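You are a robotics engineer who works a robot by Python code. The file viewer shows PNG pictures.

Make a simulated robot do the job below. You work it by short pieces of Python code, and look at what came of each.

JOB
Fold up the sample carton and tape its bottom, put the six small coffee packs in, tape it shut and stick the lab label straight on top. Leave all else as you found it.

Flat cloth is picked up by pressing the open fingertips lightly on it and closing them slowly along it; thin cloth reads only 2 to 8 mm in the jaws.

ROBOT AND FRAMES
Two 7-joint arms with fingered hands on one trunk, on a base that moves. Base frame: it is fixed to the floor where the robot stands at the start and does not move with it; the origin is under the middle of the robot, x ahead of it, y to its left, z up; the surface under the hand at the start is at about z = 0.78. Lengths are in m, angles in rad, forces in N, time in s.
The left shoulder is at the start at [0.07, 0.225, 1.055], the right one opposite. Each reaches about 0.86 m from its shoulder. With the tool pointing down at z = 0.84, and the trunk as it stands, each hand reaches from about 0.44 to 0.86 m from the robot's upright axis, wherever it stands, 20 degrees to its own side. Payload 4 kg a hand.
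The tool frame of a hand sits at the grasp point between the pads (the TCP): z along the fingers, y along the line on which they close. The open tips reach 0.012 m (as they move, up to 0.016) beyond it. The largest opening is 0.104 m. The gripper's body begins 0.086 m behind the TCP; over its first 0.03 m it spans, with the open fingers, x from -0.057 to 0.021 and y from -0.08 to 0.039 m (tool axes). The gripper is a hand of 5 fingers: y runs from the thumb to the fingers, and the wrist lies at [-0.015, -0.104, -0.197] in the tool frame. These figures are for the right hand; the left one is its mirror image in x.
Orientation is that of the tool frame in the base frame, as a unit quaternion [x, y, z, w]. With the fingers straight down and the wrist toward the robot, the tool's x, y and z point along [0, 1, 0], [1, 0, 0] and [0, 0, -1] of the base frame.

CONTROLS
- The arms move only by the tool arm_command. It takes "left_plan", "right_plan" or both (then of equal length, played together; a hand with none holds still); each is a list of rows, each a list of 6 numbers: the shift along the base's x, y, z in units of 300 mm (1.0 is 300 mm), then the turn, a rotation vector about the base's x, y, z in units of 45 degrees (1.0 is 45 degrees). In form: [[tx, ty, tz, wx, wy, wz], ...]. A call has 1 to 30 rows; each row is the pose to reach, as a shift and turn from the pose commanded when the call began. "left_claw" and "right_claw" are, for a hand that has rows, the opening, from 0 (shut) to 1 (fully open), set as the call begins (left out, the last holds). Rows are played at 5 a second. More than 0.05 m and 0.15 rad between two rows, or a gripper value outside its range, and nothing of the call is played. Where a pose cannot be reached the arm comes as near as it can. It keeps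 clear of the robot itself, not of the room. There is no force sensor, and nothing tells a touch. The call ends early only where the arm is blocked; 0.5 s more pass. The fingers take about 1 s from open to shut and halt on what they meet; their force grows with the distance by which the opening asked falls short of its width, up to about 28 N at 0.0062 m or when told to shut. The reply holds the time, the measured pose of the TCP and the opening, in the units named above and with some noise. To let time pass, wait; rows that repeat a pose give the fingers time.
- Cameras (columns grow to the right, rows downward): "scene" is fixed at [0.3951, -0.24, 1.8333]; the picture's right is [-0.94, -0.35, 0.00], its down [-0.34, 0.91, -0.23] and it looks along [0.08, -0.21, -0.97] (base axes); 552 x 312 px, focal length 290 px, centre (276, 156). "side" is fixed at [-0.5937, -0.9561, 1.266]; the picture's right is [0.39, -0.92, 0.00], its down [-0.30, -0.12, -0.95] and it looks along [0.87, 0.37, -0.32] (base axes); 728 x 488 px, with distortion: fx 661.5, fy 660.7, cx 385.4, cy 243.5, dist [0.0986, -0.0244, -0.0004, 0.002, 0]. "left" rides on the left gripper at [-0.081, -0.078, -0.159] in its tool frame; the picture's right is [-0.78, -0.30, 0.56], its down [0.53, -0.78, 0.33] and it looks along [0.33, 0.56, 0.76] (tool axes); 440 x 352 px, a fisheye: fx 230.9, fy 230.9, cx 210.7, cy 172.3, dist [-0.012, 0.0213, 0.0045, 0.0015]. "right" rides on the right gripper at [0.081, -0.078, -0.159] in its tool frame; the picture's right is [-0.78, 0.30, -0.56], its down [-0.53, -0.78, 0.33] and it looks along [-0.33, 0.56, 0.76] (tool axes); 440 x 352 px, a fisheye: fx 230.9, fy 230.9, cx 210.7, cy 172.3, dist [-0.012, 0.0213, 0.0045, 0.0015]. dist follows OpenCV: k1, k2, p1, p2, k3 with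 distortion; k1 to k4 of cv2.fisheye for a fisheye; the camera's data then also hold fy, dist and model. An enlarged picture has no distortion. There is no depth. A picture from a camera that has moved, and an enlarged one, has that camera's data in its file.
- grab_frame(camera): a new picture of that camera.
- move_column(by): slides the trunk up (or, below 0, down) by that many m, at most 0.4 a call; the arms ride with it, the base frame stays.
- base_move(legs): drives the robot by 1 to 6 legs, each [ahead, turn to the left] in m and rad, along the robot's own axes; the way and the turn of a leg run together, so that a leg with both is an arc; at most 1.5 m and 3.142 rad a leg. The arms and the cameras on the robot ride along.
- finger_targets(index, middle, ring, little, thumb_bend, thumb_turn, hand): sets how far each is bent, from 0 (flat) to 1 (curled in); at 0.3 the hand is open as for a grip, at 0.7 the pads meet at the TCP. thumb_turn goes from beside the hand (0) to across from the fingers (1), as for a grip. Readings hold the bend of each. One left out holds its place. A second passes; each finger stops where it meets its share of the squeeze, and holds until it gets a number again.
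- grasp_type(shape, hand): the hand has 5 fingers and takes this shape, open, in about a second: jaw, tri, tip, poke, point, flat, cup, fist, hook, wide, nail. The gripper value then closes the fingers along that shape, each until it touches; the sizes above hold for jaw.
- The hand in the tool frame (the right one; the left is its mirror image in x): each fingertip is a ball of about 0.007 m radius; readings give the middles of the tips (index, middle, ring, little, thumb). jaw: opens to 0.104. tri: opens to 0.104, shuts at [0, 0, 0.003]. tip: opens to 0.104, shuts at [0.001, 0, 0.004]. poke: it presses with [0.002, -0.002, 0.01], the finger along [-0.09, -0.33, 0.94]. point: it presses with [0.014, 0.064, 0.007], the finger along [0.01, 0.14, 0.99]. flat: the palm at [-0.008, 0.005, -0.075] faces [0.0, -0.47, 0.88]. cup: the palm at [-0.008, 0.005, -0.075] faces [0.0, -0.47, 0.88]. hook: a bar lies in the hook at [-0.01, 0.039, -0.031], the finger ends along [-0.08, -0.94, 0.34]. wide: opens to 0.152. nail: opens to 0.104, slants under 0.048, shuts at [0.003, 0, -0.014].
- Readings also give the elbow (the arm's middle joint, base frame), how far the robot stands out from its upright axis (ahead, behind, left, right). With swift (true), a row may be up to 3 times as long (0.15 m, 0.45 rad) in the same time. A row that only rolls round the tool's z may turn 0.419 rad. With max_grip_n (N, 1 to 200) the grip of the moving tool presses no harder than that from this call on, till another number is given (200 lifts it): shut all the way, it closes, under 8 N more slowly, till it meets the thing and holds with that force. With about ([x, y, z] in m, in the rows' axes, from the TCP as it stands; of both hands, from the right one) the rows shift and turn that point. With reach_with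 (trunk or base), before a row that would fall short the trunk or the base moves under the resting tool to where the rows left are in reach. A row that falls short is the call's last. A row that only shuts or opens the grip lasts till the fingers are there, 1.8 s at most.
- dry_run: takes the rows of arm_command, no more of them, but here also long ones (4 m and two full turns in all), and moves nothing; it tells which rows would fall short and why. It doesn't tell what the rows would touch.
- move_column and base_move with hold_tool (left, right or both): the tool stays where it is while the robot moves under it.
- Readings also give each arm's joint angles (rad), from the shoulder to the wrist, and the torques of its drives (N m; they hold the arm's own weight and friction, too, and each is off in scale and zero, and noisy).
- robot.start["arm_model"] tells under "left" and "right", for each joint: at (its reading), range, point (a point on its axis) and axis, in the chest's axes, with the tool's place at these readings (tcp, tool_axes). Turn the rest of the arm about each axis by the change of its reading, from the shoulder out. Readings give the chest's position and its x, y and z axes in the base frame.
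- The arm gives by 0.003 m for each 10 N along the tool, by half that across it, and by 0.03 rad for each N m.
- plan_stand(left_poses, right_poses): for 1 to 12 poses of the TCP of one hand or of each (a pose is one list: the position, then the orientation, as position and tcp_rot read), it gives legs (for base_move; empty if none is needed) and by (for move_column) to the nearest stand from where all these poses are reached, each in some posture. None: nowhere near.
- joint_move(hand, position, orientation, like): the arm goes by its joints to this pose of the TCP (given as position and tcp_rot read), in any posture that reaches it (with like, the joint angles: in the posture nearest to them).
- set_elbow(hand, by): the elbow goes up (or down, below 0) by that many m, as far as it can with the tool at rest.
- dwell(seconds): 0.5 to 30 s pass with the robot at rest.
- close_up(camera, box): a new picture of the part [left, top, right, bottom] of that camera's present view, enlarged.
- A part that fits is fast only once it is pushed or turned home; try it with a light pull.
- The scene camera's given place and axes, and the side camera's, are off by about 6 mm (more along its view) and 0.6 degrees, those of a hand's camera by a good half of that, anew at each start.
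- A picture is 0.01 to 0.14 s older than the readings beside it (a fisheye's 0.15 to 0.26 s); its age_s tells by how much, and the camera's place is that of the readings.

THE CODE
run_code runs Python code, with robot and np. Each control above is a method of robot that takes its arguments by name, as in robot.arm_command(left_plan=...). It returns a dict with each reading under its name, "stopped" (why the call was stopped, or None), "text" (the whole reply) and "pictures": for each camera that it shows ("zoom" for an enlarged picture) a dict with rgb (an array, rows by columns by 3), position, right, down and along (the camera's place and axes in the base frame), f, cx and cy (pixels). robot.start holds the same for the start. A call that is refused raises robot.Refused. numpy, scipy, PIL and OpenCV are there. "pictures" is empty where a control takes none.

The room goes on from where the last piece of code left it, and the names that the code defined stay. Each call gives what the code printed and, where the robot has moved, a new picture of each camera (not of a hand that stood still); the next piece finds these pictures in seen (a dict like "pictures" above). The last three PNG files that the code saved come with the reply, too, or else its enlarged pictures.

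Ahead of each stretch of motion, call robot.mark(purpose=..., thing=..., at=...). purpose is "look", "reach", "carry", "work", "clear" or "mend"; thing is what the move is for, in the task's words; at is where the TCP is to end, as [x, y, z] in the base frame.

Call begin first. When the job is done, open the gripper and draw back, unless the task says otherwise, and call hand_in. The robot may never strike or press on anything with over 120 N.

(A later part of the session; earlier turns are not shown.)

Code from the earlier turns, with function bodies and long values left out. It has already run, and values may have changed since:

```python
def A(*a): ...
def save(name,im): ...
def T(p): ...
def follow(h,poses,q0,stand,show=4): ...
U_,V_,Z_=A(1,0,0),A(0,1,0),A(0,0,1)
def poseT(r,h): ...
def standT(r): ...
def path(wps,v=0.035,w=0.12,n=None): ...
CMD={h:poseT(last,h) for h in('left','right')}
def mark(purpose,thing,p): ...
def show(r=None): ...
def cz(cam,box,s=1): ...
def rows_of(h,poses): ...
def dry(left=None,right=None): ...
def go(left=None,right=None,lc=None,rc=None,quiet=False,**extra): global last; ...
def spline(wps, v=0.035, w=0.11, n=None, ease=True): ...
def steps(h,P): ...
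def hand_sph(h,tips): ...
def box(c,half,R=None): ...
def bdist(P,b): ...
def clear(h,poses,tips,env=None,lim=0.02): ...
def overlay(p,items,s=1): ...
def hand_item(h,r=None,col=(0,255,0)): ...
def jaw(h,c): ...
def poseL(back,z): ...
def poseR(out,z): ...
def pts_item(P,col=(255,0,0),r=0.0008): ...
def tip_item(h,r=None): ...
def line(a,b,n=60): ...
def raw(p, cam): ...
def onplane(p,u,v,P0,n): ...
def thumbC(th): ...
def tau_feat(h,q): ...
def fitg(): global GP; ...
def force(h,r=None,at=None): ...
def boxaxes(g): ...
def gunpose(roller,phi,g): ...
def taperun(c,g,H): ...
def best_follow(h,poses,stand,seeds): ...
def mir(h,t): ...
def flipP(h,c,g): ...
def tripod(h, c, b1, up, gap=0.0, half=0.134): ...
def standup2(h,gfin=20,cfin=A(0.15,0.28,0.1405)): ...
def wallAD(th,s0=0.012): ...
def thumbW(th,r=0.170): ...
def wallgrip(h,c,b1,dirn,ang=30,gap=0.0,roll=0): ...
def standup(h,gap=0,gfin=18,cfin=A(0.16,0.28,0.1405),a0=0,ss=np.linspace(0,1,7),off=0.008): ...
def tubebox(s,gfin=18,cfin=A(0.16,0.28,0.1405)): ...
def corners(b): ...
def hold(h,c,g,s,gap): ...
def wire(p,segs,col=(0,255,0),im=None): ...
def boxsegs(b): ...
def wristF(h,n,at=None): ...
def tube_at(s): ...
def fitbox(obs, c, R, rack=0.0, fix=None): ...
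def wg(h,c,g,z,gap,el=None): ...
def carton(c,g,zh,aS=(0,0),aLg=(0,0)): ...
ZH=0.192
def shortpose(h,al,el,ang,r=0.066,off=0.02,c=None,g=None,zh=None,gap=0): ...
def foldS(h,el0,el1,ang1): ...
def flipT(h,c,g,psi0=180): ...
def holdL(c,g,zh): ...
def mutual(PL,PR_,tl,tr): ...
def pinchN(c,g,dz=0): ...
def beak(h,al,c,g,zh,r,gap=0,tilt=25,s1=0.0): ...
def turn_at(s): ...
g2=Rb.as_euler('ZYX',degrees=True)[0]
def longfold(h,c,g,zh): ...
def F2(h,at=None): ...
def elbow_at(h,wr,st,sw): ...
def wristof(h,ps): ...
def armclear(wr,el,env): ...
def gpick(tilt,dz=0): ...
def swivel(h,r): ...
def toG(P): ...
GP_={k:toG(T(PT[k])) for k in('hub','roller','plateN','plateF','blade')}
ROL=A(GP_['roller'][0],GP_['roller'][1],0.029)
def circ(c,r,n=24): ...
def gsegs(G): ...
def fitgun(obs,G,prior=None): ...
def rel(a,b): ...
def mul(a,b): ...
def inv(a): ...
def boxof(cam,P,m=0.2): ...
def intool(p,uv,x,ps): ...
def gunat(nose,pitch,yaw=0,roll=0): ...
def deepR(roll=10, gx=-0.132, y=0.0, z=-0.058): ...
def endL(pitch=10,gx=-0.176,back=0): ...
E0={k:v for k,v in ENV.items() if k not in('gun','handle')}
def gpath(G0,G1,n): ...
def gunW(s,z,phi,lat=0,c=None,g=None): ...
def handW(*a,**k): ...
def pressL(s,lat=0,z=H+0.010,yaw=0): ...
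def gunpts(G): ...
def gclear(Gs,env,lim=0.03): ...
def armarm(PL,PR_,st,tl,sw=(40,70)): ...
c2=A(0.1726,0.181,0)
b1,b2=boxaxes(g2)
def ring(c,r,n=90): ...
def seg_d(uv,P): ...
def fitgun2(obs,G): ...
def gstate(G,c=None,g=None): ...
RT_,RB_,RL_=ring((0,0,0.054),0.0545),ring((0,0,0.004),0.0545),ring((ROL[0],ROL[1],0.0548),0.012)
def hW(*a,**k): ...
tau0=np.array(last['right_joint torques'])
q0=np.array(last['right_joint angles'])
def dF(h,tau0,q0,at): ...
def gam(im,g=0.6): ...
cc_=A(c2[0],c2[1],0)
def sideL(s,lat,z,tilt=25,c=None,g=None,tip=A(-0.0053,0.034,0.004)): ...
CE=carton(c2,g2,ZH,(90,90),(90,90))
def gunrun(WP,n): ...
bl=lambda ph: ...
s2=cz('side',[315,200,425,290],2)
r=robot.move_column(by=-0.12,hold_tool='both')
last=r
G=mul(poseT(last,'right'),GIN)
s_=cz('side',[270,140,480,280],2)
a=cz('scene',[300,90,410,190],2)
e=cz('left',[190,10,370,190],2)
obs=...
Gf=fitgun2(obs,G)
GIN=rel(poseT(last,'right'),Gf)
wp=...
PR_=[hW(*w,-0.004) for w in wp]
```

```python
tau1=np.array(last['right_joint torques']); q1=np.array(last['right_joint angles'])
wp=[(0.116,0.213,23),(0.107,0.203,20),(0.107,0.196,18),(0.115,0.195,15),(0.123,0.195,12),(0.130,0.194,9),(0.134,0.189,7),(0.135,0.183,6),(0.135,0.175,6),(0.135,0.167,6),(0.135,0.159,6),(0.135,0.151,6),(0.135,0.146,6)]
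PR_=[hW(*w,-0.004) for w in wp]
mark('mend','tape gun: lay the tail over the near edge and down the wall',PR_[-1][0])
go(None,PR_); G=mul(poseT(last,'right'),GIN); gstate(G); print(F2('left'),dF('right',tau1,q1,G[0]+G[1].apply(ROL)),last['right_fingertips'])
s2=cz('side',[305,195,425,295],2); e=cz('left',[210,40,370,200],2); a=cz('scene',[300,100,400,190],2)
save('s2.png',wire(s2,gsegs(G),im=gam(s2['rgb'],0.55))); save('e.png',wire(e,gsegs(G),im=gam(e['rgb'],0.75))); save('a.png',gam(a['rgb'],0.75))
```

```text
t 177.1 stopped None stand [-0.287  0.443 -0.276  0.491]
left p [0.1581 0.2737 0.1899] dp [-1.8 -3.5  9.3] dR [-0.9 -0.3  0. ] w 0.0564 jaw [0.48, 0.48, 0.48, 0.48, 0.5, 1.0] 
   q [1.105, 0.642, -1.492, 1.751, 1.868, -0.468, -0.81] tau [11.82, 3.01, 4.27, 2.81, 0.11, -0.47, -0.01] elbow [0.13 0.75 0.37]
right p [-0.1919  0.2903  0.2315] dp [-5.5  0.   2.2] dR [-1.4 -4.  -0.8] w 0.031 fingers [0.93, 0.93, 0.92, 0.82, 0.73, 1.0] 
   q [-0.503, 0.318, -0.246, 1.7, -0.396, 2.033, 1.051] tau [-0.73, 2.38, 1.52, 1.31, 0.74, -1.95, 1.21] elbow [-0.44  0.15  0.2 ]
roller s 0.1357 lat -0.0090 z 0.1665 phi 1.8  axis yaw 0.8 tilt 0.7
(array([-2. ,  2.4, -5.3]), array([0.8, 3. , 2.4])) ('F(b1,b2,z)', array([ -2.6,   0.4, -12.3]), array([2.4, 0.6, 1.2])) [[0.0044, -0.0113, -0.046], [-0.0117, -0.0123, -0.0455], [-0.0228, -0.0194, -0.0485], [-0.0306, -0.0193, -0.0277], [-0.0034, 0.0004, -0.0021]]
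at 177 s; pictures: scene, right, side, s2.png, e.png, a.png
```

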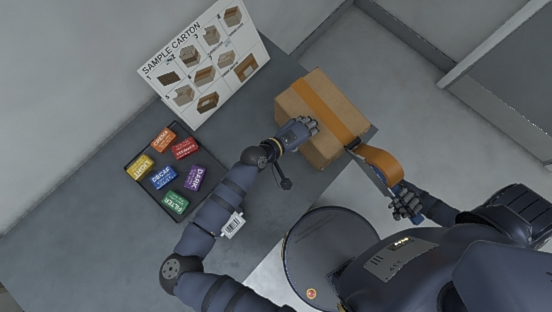

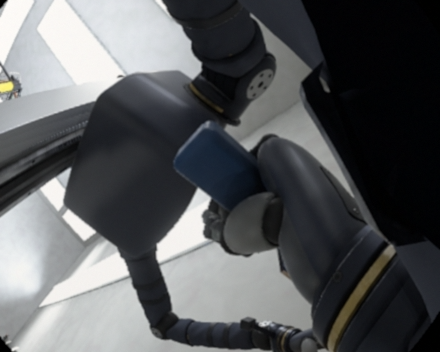

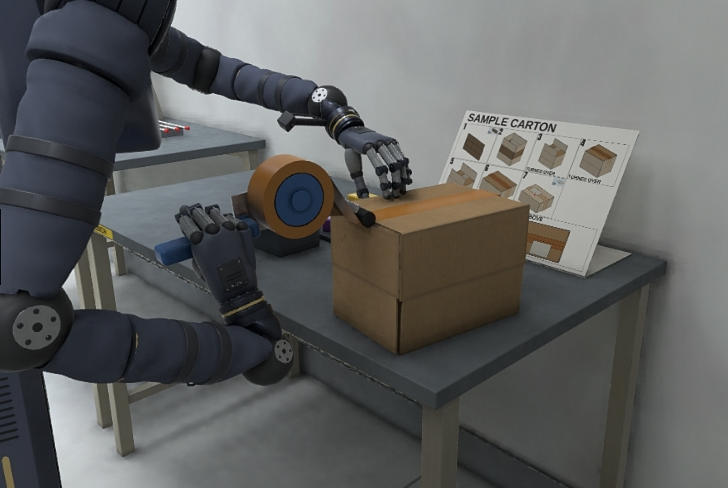

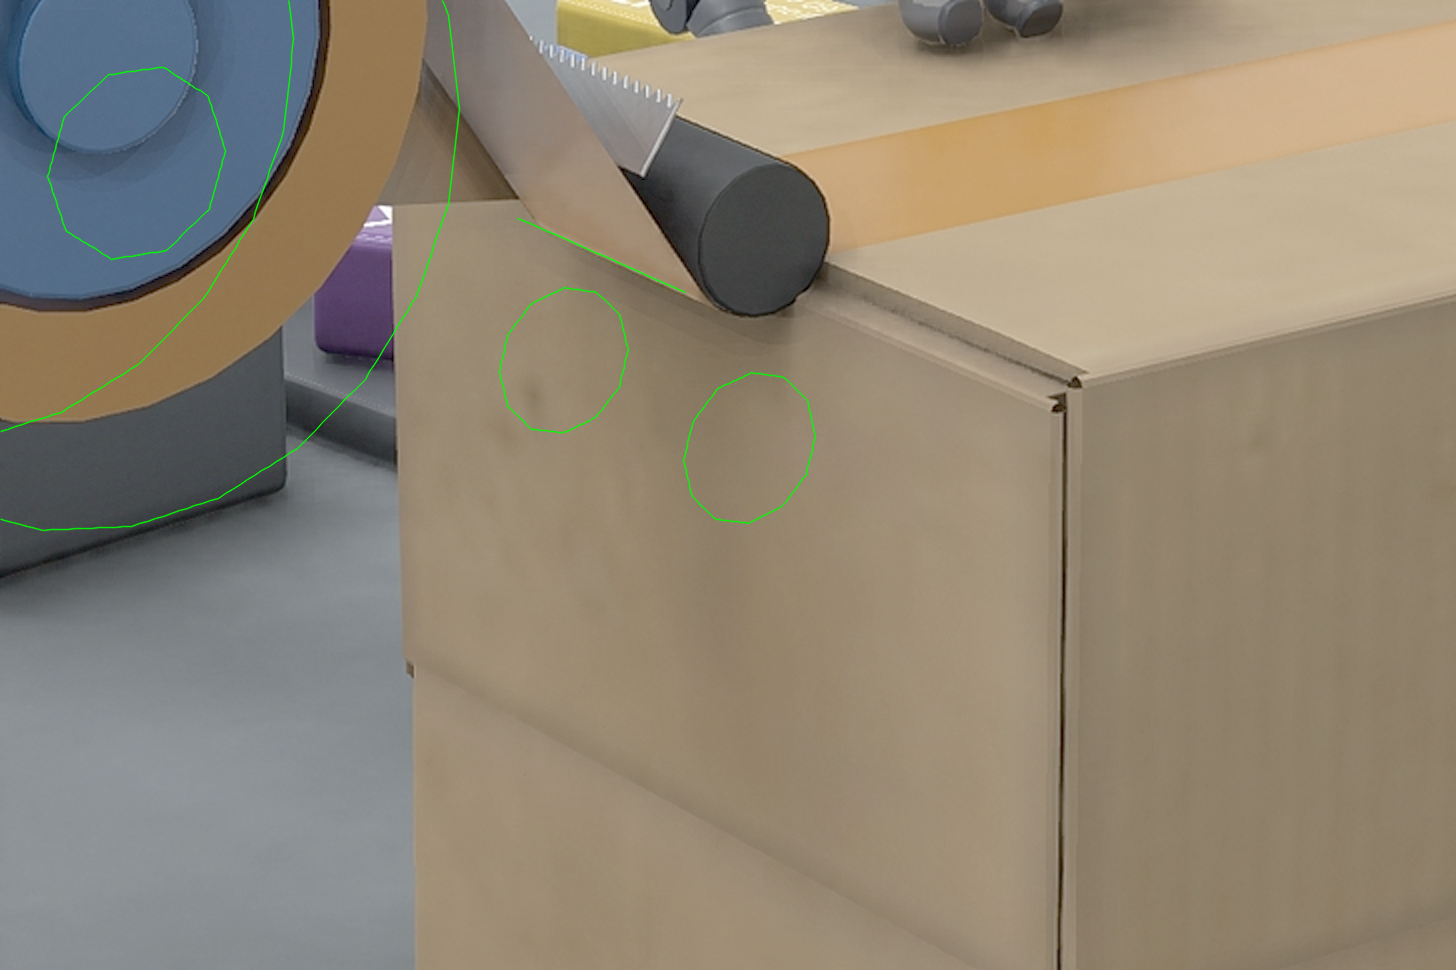

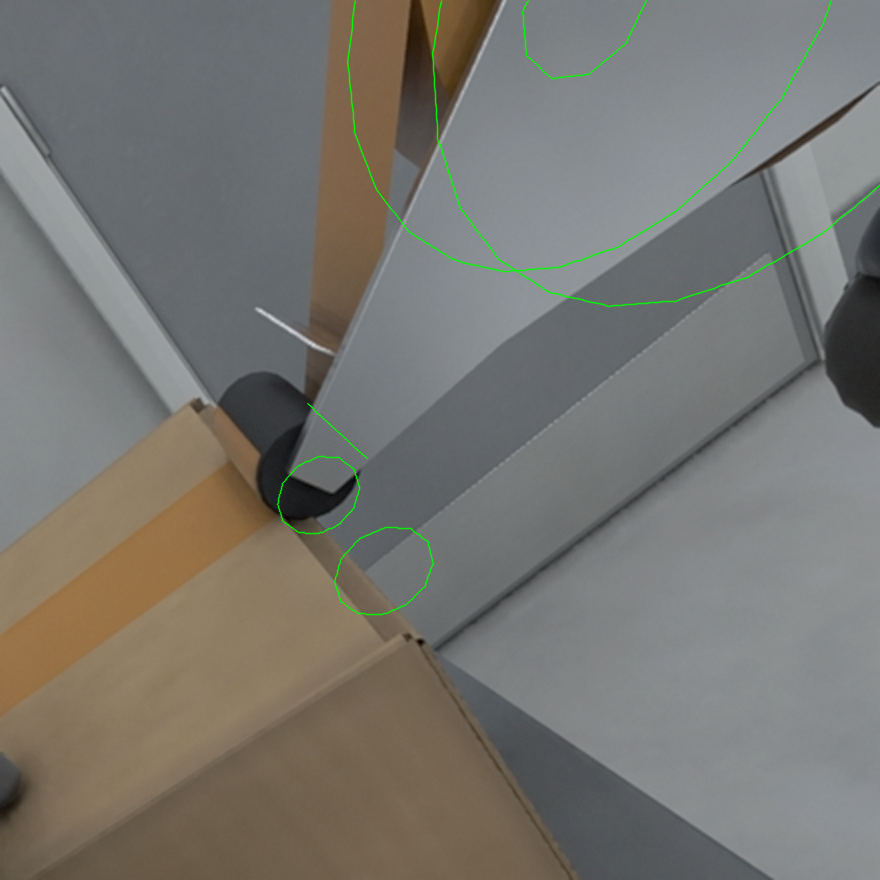

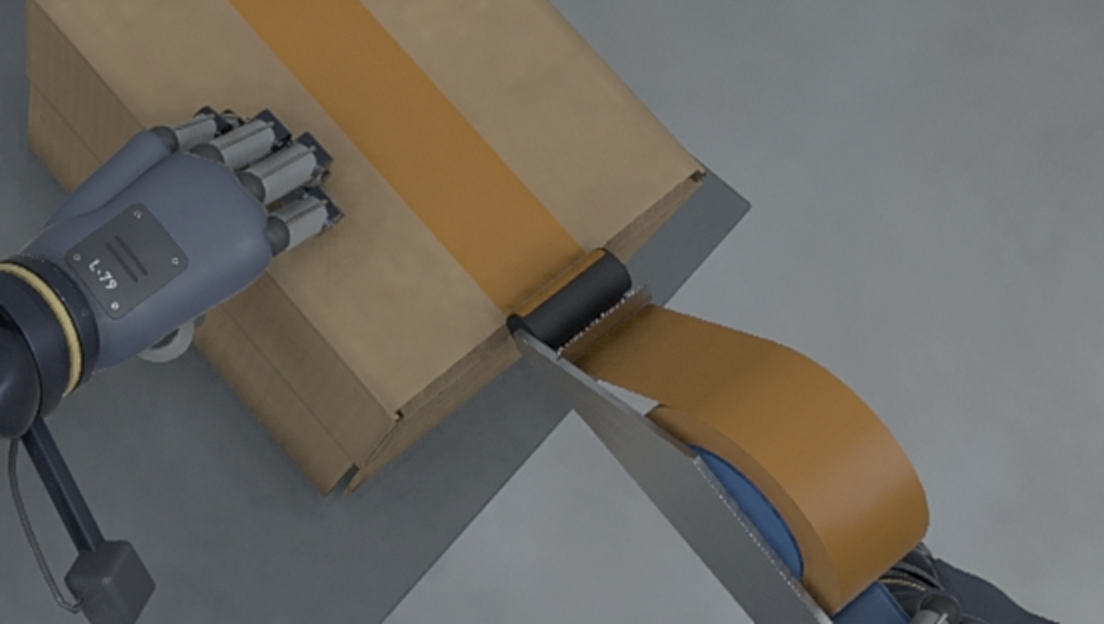

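```python
wp=[(0.135,0.160,8),(0.136,0.174,9),(0.137,0.186,10),(0.143,0.190,10),(0.149,0.187,10),(0.150,0.180,10),(0.149,0.174,10)]
PR_=[hW(*w,-0.004) for w in wp]
mark('mend','tape gun: free the roller from the edge',PR_[-1][0])
go(None,PR_); G=mul(poseT(last,'right'),GIN); gstate(G); print(F2('left'),dF('right',tau1,q1,G[0]+G[1].apply(ROL)),last['right_fingertips'])
s2=cz('side',[270,160,450,280],2); e=cz('left',[210,40,370,200],2); a=cz('scene',[310,110,420,210],2)
save('s2.png',wire(s2,gsegs(G),im=gam(s2['rgb'],0.55))); save('e.png',wire(e,gsegs(G),im=gam(e['rgb'],0.75))); save('a.png',wire(a,gsegs(G),im=gam(a['rgb'],0.75)))
```

```text
t 179.0 stopped None stand [-0.286  0.441 -0.276  0.491]
left p [0.1581 0.2732 0.1897] dp [-1.9 -3.9  9.1] dR [-0.9 -0.3 -0.2] w 0.0564 jaw [0.48, 0.48, 0.48, 0.48, 0.5, 1.0] 
   q [1.103, 0.644, -1.489, 1.752, 1.873, -0.471, -0.817] tau [11.26, 3.4, 4.33, 1.21, -0.15, -0.04, -0.03] elbow [0.13 0.74 0.37]
right p [-0.1942  0.2912  0.2751] dp [-0.3 -0.3  1.5] dR [ 0.2  0.3 -0.2] w 0.0308 fingers [0.93, 0.93, 0.93, 0.84, 0.74, 1.0] 
   q [-0.627, 0.372, -0.244, 1.878, -0.311, 1.859, 1.124] tau [-1.64, 3.98, 1.01, 7.92, 0.52, 0.39, -0.25] elbow [-0.47  0.14  0.23]
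roller s 0.1500 lat -0.0049 z 0.1740 phi 10.3  axis yaw 0.2 tilt -0.2
(array([ 0.5,  0.8, -6.4]), array([0.8, 3. , 2.4])) ('F(b1,b2,z)', array([ 0.1, -0.1, -0.4]), array([2.9, 0.7, 1. ])) [[0.0039, -0.0111, -0.0453], [-0.0117, -0.0123, -0.0455], [-0.0227, -0.0198, -0.0483], [-0.0308, -0.0232, -0.0297], [-0.0042, 0.0028, -0.0016]]
at 179 s; pictures: scene, right, side, s2.png, e.png, a.png
```

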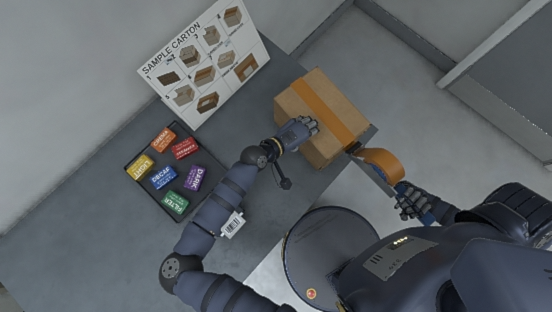

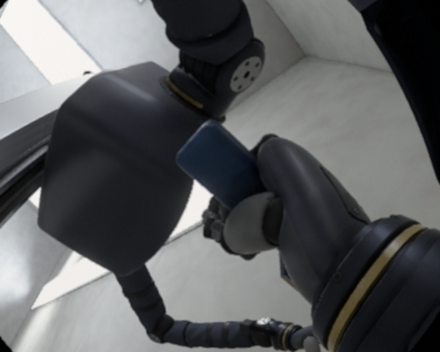

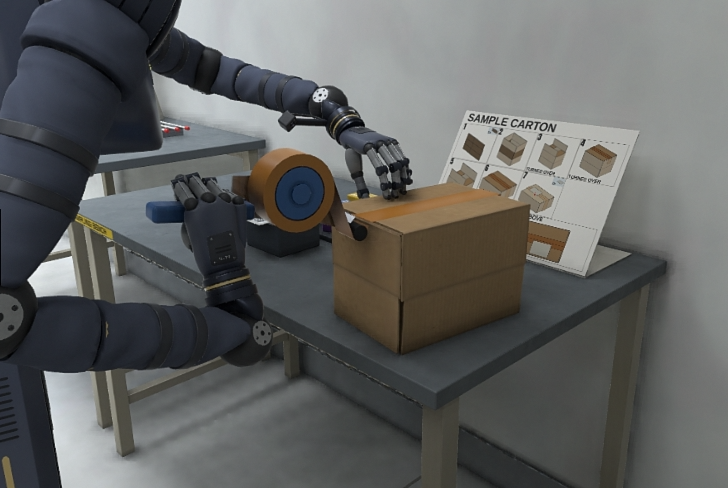

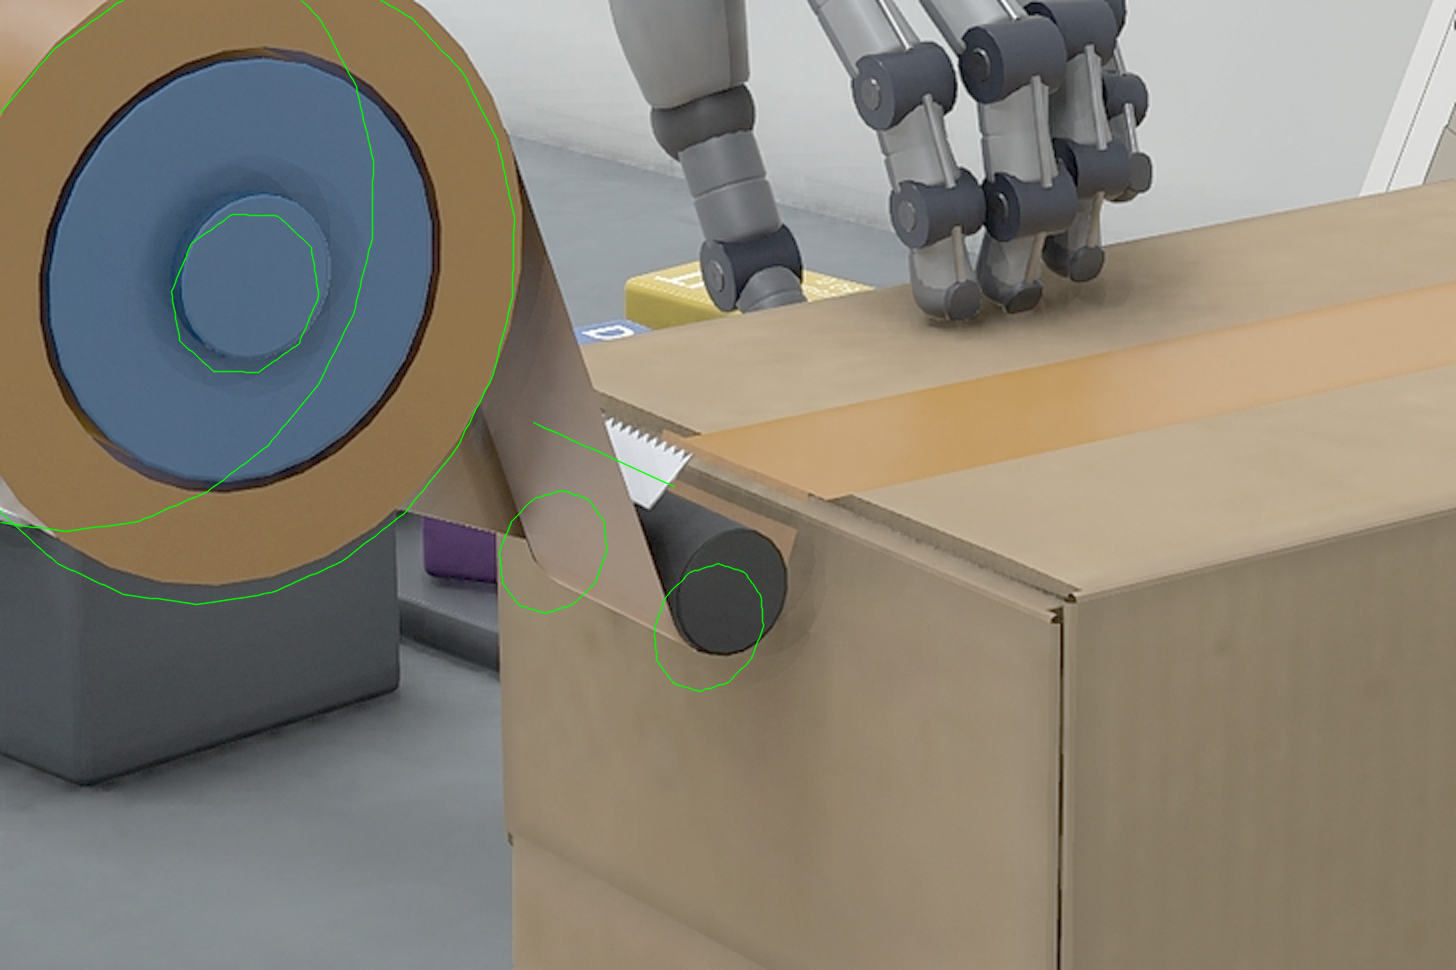

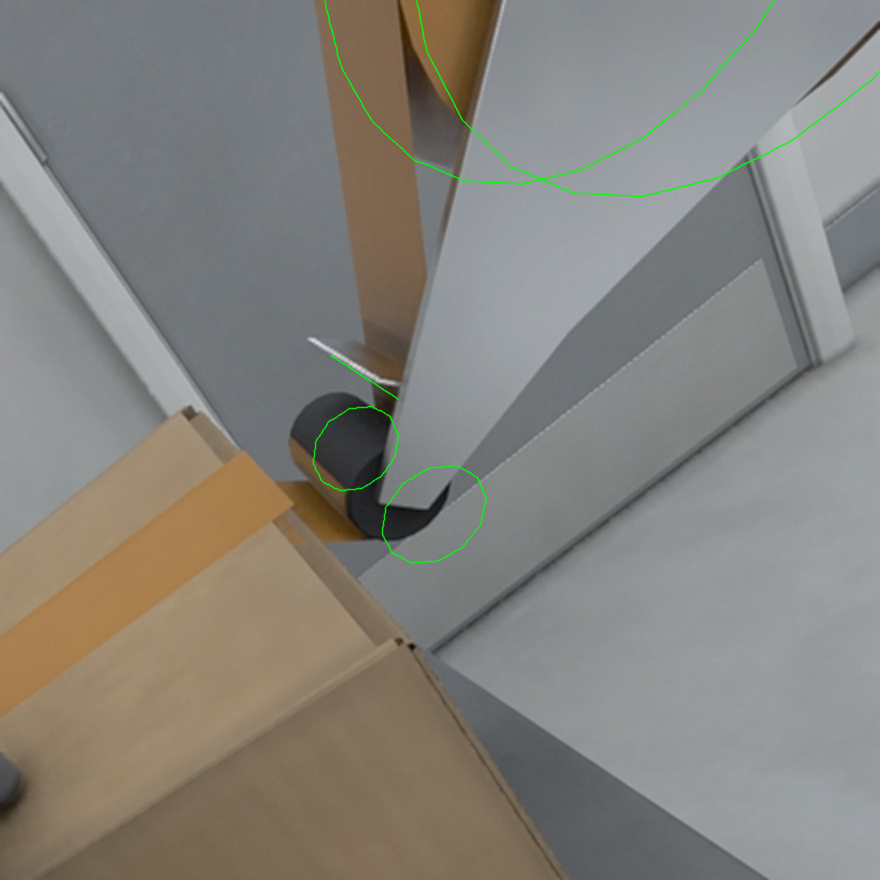

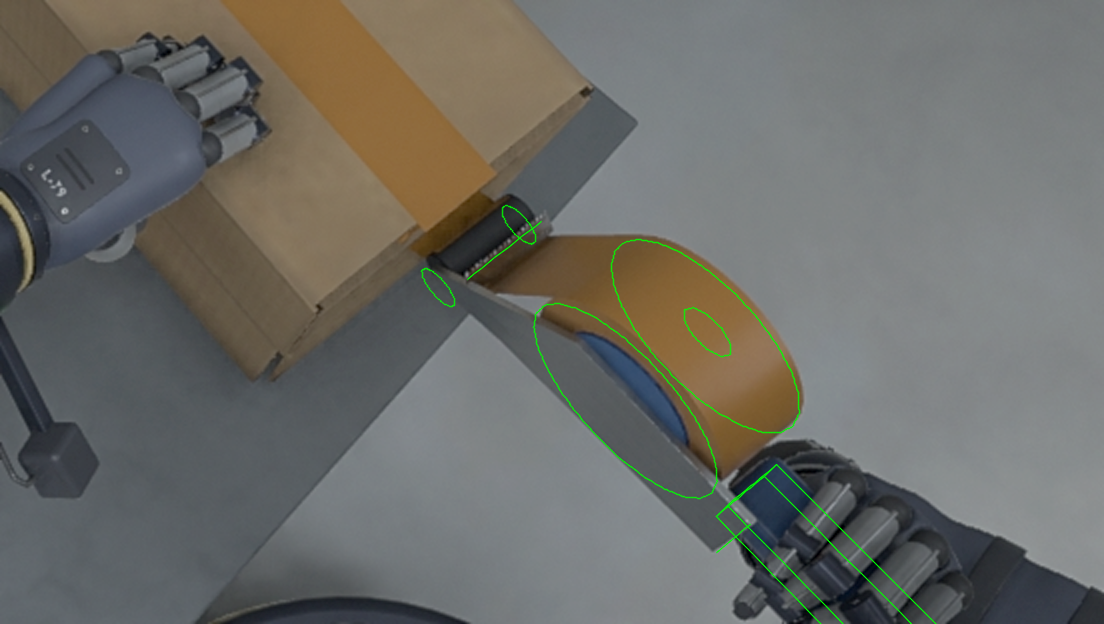

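```python
obs=[(s2,(732,591),GP_['roller']),(s2,(691,455),GP_['blade']),(s2,(200,584),RT_),(s2,(521,220),RT_),(a,(713,551),GP_['plateN']),(a,(752,522),GP_['plateF']),(a,(804,400),RT_),(a,(655,235),RT_),(e,(400,496),A(ROL[0],ROL[1],0.0045))]
Gf=fitgun2(obs,G); gstate(Gf); GIN=rel(poseT(last,'right'),Gf); gstate(mul(CMD['right'],GIN))
for uv in[(1072,597),(1055,614)]:
    X=onplane(s2,uv[0],uv[1],A(0,0,0.1905 if uv[1]<600 else 0.187),Z_)-cc_; print('side',round(X@b1,4),round(X@b2,4))
for uv in[(320,309),(588,92)]:
    X=onplane(a,uv[0],uv[1],A(0,0,0.1905),Z_)-cc_; print('scene',round(X@b1,4),round(X@b2,4))
X=onplane(e,413,648,A(0,0,0.188),Z_)-cc_; print('left',round(X@b1,4),round(X@b2,4))
```

```text
shift mm [ 1.1  0.7 -0.4] rot deg [ 0.1 -1.9 -0.8] res mm [-0.7  0.4 -0.5 -0.4  0.2  0.4  0.3 -0.8 -0.3  0.5 -0.1 -0.1 -0.4  0. ]
roller s 0.1468 lat -0.0065 z 0.1807 phi 8.5  axis yaw 1.0 tilt -0.6
roller s 0.1458 lat -0.0056 z 0.1808 phi 8.1  axis yaw 0.8 tilt -0.5
side 0.1159 -0.0937
side 0.1177 -0.0911
scene 0.1233 0.0817
scene 0.12 -0.0973
left 0.1264 0.0805
at 179 s; pictures: none, as the robot has not moved
```

```python
tau1=np.array(last['right_joint torques']); q1=np.array(last['right_joint angles'])
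wp=[(0.139,0.177,8),(0.134,0.175,8),(0.1315,0.173,8),(0.1315,0.166,8),(0.1315,0.158,8),(0.1315,0.150,8),(0.1315,0.145,8)]
PR_=[hW(*w,-0.004) for w in wp]
mark('mend','tape gun: roll the tail down the near wall',PR_[-1][0])
go(None,PR_); G=mul(poseT(last,'right'),GIN); gstate(G); print(F2('left'),dF('right',tau1,q1,G[0]+G[1].apply(ROL)),last['right_fingertips'])
s2=cz('side',[305,195,425,295],2); e=cz('left',[210,40,370,200],2); a=cz('scene',[300,100,400,190],2)
save('s2.png',wire(s2,gsegs(G),im=gam(s2['rgb'],0.55))); save('e.png',wire(e,gsegs(G),im=gam(e['rgb'],0.75))); save('a.png',gam(a['rgb'],0.75))
```

```text
t 180.8 stopped None stand [-0.286  0.441 -0.276  0.49 ]
left p [0.1582 0.2728 0.1892] dp [-1.7 -4.3  8.6] dR [-0.9 -0.3 -0.1] w 0.0569 jaw [0.48, 0.48, 0.48, 0.48, 0.5, 1.0] 
   q [1.105, 0.642, -1.491, 1.752, 1.869, -0.469, -0.812] tau [11.68, 3.35, 3.98, 2.34, -0.04, -0.37, -0.06] elbow [0.13 0.74 0.37]
right p [-0.1814  0.2883  0.2388] dp [-0.5 -0.2  1.9] dR [ 0.1  0.7 -0.4] w 0.0307 fingers [0.93, 0.93, 0.93, 0.84, 0.74, 1.0] 
   q [-0.543, 0.34, -0.26, 1.721, -0.333, 1.929, 1.122] tau [0.39, 2.82, 1.57, 7.63, 0.73, 0.18, -0.35] elbow [-0.45  0.15  0.21]
roller s 0.1334 lat -0.0058 z 0.1442 phi 8.7  axis yaw 0.4 tilt 0.0
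(array([-1.1,  1.6, -6.4]), array([0.8, 3. , 2.4])) ('F(b1,b2,z)', array([-2.3, -0.2,  0.1]), array([2.6, 0.6, 1. ])) [[0.0039, -0.0111, -0.0453], [-0.0117, -0.0123, -0.0455], [-0.0227, -0.0198, -0.0483], [-0.0308, -0.0232, -0.0297], [-0.0042, 0.0028, -0.0016]]
at 181 s; pictures: scene, right, side, s2.png, e.png, a.png
```

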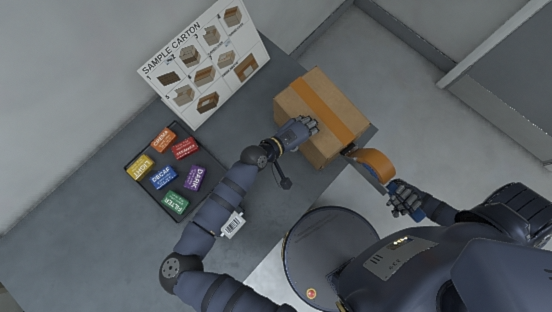

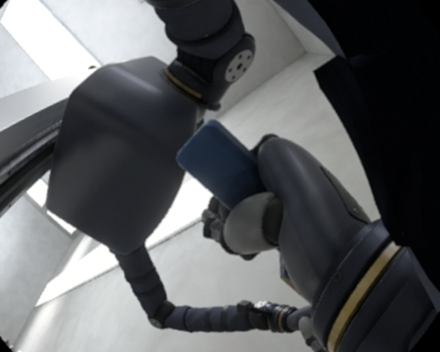

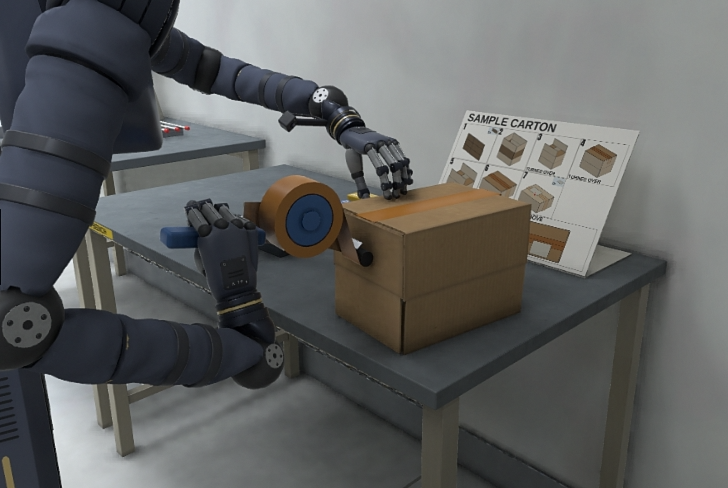

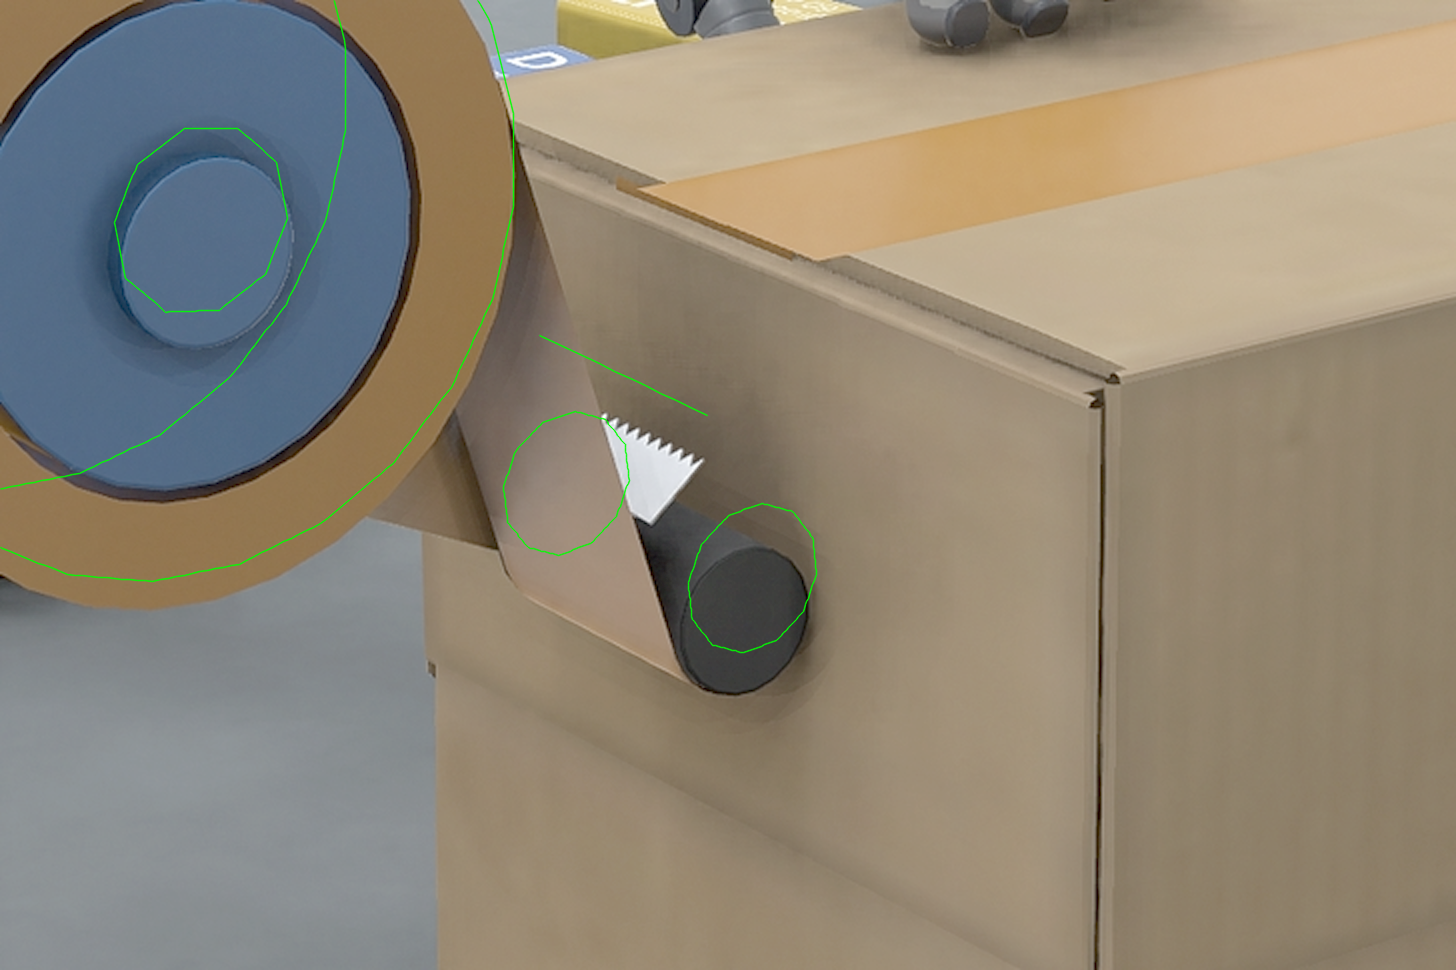

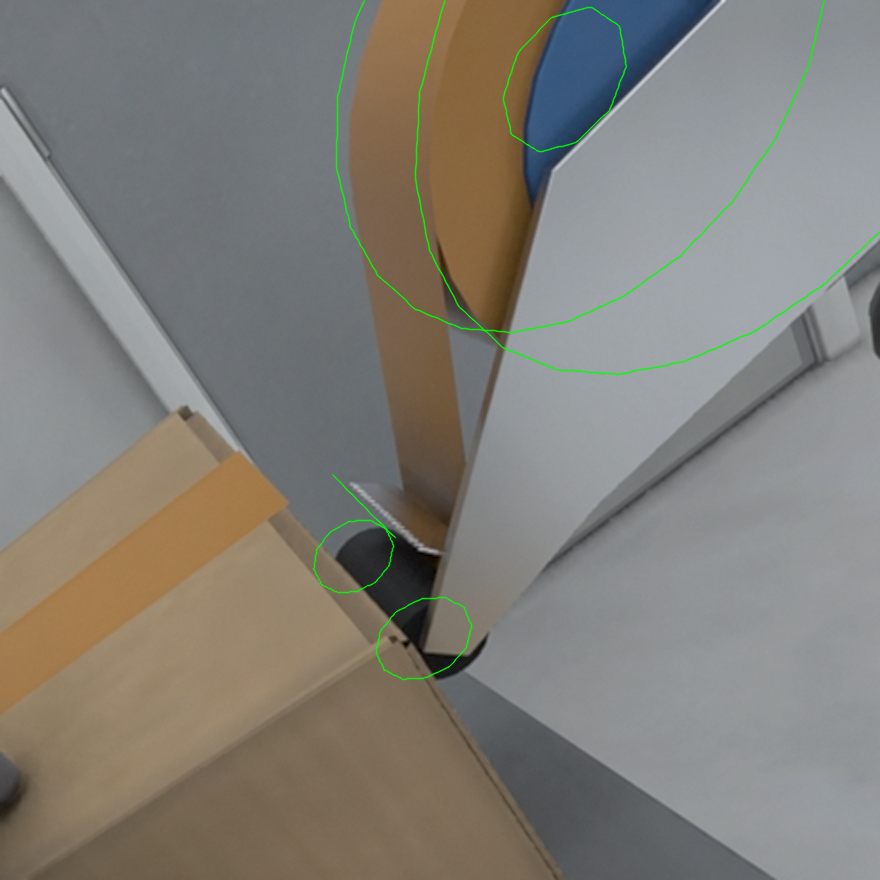

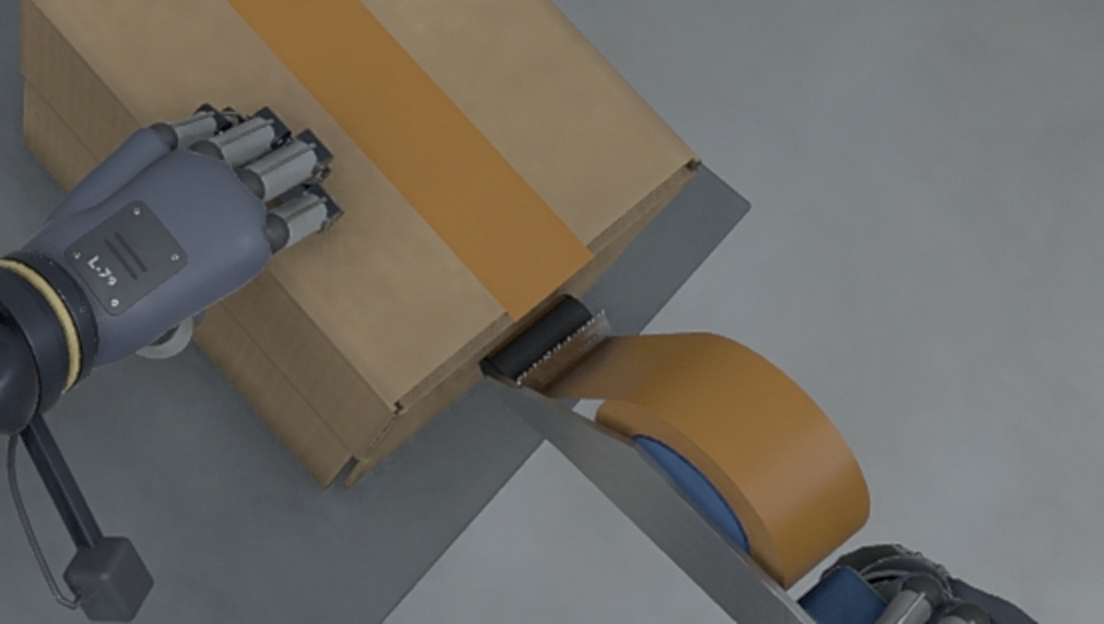

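```python
for uv in[(399,408),(694,162)]:
    X=onplane(a,uv[0],uv[1],A(0,0,0.1905),Z_)-cc_; print('scene',round(X@b1,4),round(X@b2,4))
X=onplane(e,404,645,A(0,0,0.188),Z_)-cc_; print('left',round(X@b1,4),round(X@b2,4))
SA=0.122
P1=spline([CMD['right'],hW(0.150,0.152,12,-0.005),hW(SA+0.055,0.185,35,-0.005),hW(SA+0.062,0.203,60,-0.005)],n=12)
P2=path([P1[-1],hW(SA+0.062,0.192,85,-0.005)],w=0.1); P3=path([P2[-1],hW(SA+0.056,0.165,100,-0.005)],w=0.1)
print(steps('right',P1)); dry(None,P1+P2+P3); st=standT(last)
follow('right',P1+P2+P3,np.array(last['right_joint angles']),st,show=3)
CEn=carton(c2-b1*0.011-b2*0.005,g2,ZH,(90,90),(90,90)); gclear([mul(p,GIN) for p in P1[1:]+P2+P3],CEn,lim=0.02); mutual([CMD['left']],P1+P2+P3,last['left_fingertips'],last['right_fingertips'])
```

```text
scene 0.1219 0.0801
scene 0.1161 -0.0996
left 0.1251 0.0786
(np.float64(0.0279), 0.094)
right hand would fall short: row 4, 5, 6, 7, 8, 9, 10, 11, 12, 13, 14, 15, 16, 17, 18, 19, 20 (row 4: the arm would meet the robot's body; short by 0.022 m and 0.07 rad; the last pose is in reach with the trunk moved by 0.05 m; with reach_with the robot looks for a place from which the rows are in reach)
right fingertips at the last pose, as now bent (base frame): [[0.296, -0.549, 1.181], [0.296, -0.548, 1.165], [0.289, -0.545, 1.154], [0.303, -0.532, 1.145], [0.34, -0.538, 1.173]]
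right 0 err 0.0000 [-0.58  0.41 -0.31  1.79 -0.3   1.87  1.08] mrg 0.14 elbow [-0.46  0.12  0.23] wrist [-0.19  0.16  0.07]
right 3 err 0.0000 [-0.71  0.62 -0.37  2.08 -0.12  1.56  1.04] mrg 0.44 elbow [-0.49  0.07  0.27] wrist [-0.22  0.16  0.14]
right 6 err 0.0000 [-0.83  0.81 -0.36  2.38  0.12  1.2   0.99] mrg 0.14 elbow [-0.5   0.02  0.32] wrist [-0.24  0.17  0.22]
right 9 err 0.0228 [-0.13  1.25 -1.11  2.49  0.75  1.18  0.51] mrg 0.02 elbow [-0.37 -0.09  0.37] wrist [-0.22  0.16  0.26]
right 12 err 0.0430 [ 0.41  1.28 -1.49  2.49  1.1   1.13  0.5 ] mrg 0.02 elbow [-0.32 -0.11  0.39] wrist [-0.18  0.15  0.28]
right 15 err 0.0490 [ 0.76  1.29 -1.58  2.49  1.54  0.94  0.55] mrg 0.02 elbow [-0.29 -0.11  0.41] wrist [-0.13  0.13  0.31]
right 18 err 0.0276 [ 0.98  1.26 -1.58  2.49  2.15  0.76  0.37] mrg 0.02 elbow [-0.27 -0.12  0.42] wrist [-0.09  0.13  0.35]
right 19 err 0.0142 [ 1.07  1.23 -1.61  2.49  2.38  0.75  0.27] mrg 0.02 elbow [-0.26 -0.12  0.43] wrist [-0.08  0.13  0.37]
gun clearance {'wallL': (0.0147, 18), 'flapL': (0.0111, 18), 'flapN': (0.0111, 18), 'flapF': (0.0111, 18)}
hand to hand (0.125, 19)
at 181 s; pictures: scene, side
```

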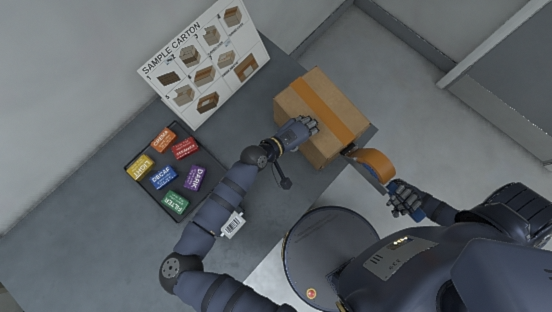

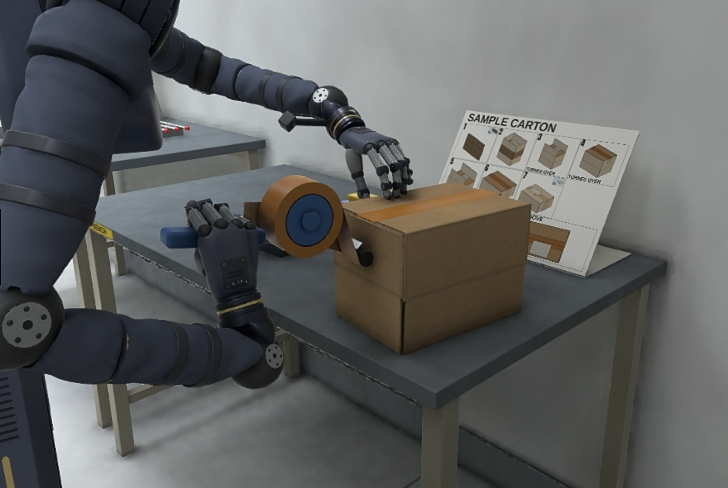

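```python
P0=spline([CMD['right'],hW(0.143,0.152,14,-0.005),hW(0.147,0.175,30,-0.005)],n=6); dry(None,P0)
mark('work','tape gun: draw the tape out past the end of the seam',P0[-1][0])
ok=go(None,P0,quiet=True)
if ok:
    r=robot.move_column(by=0.14,hold_tool='both'); last=r; show(); print(F2('left'))
    P1=spline([CMD['right'],hW(SA+0.050,0.192,44,-0.005),hW(SA+0.062,0.203,60,-0.005)],n=7)
    dry(None,P1+P2+P3)
```

```text
every row is in reach
right fingertips at the last pose, as now bent (base frame): [[0.095, -0.426, 1.102], [0.108, -0.433, 1.095], [0.115, -0.438, 1.084], [0.132, -0.427, 1.087], [0.128, -0.407, 1.129]]
t 185.4 stopped None stand [-0.287  0.443 -0.276  0.627]
left p [0.1586 0.2733 0.1901] dp [-1.3 -3.8  9.5] dR [-1.  -0.4 -0.1] w 0.0567 jaw [0.48, 0.48, 0.48, 0.48, 0.5, 1.0] 
   q [0.778, 0.508, -1.361, 1.428, 2.014, -0.513, -1.306] tau [10.61, 5.14, 2.79, 2.21, -0.42, 0.0, -0.03] elbow [0.09 0.72 0.42]
right p [-0.171   0.2856  0.3125] dp [-25.5   3.8 -35.6] dR [-1.2 -6.8 -0. ] w 0.0307 fingers [0.93, 0.93, 0.93, 0.84, 0.74, 1.0] 
   q [-0.515, 0.311, -0.298, 1.464, -0.3, 1.93, 1.168] tau [-1.4, 2.93, 0.81, 6.98, 0.43, 0.63, -0.19] elbow [-0.44  0.15  0.34]
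(array([ 0.5,  1.4, -7.7]), array([0.8, 2.8, 2.3]))
every row is in reach
right fingertips at the last pose, as now bent (base frame): [[0.276, -0.535, 1.141], [0.277, -0.535, 1.124], [0.272, -0.532, 1.112], [0.287, -0.52, 1.105], [0.32, -0.524, 1.137]]
at 185 s; pictures: scene, right, side
```

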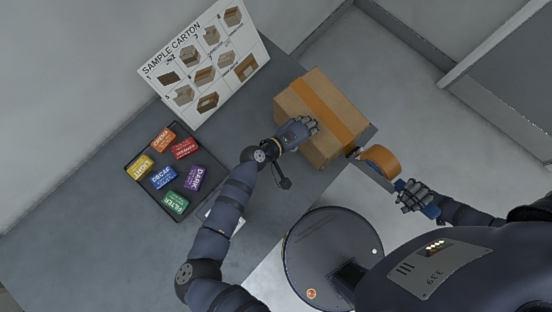

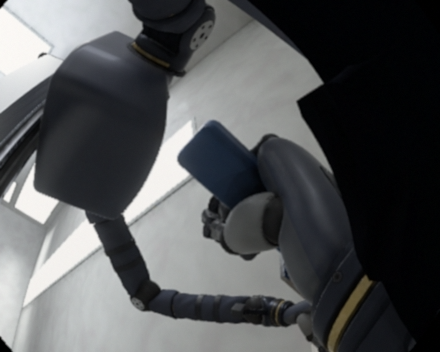

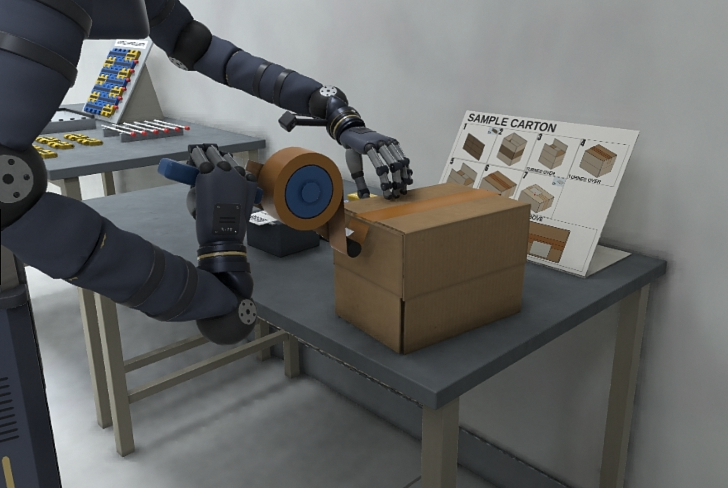

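```python
import re
def resync(h):
    t=robot.dry_run(**{h+'_plan':[[0,0,0,0,0,0]]})['text']; m=re.search(r'\(base frame\): (\[\[.*\]\])',t); P=T(np.array(eval(m.group(1)))); p,R=poseT(last,h)
    d_=(P-(p+R.apply(np.array(last[h+'_fingertips'])))).mean(0); print(h,'commanded minus measured mm',(d_*1000).round(1)); return (p+d_,R)
CMD['right']=resync('right'); resync('left'); gstate(mul(CMD['right'],GIN))
P1=spline([CMD['right'],hW(SA+0.050,0.190,42,-0.005),hW(SA+0.062,0.203,60,-0.005),hW(SA+0.062,0.196,80,-0.005)],n=12); print(steps('right',P1))
mark('work','tape gun: draw the tape out and tip the gun to cut it',P1[-1][0])
go(None,P1); G=mul(poseT(last,'right'),GIN); gstate(G)
s2=cz('side',[275,150,455,270],2); e=cz('left',[190,20,350,180],2)
save('s2.png',wire(s2,gsegs(G),im=gam(s2['rgb'],0.55))); save('e.png',wire(e,gsegs(G),im=gam(e['rgb'],0.75)))
```

```text
right commanded minus measured mm [ 1.2  0.8 -0.1]
left commanded minus measured mm [-1.3  0.4 -6.8]
roller s 0.1523 lat -0.0046 z 0.1626 phi 23.1  axis yaw 0.0 tilt 0.1
(np.float64(0.0265), 0.101)
t 188.3 stopped None stand [-0.286  0.443 -0.276  0.63 ]
left p [0.1583 0.2732 0.19  ] dp [-1.6 -3.9  9.4] dR [-1.  -0.4 -0.2] w 0.0566 jaw [0.48, 0.48, 0.48, 0.48, 0.5, 1.0] 
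   q [0.771, 0.504, -1.358, 1.422, 2.016, -0.513, -1.314] tau [10.39, 4.18, 3.25, 1.5, -0.25, 0.01, -0.03] elbow [0.08 0.72 0.42]
right p [0.0129 0.2553 0.4449] dp [-0.5 -0.4 -2.7] dR [-0.2 -0.7  0.2] w 0.0307 fingers [0.93, 0.93, 0.93, 0.84, 0.74, 1.0] 
   q [-0.62, 0.548, -0.223, 2.313, 0.038, 0.379, 1.646] tau [0.18, 4.05, 3.39, 9.94, 0.01, 1.27, -0.19] elbow [-0.47  0.09  0.39]
roller s 0.1811 lat -0.0060 z 0.1932 phi 79.3  axis yaw -0.2 tilt 0.1
at 188 s; pictures: scene, right, side, s2.png, e.png
```

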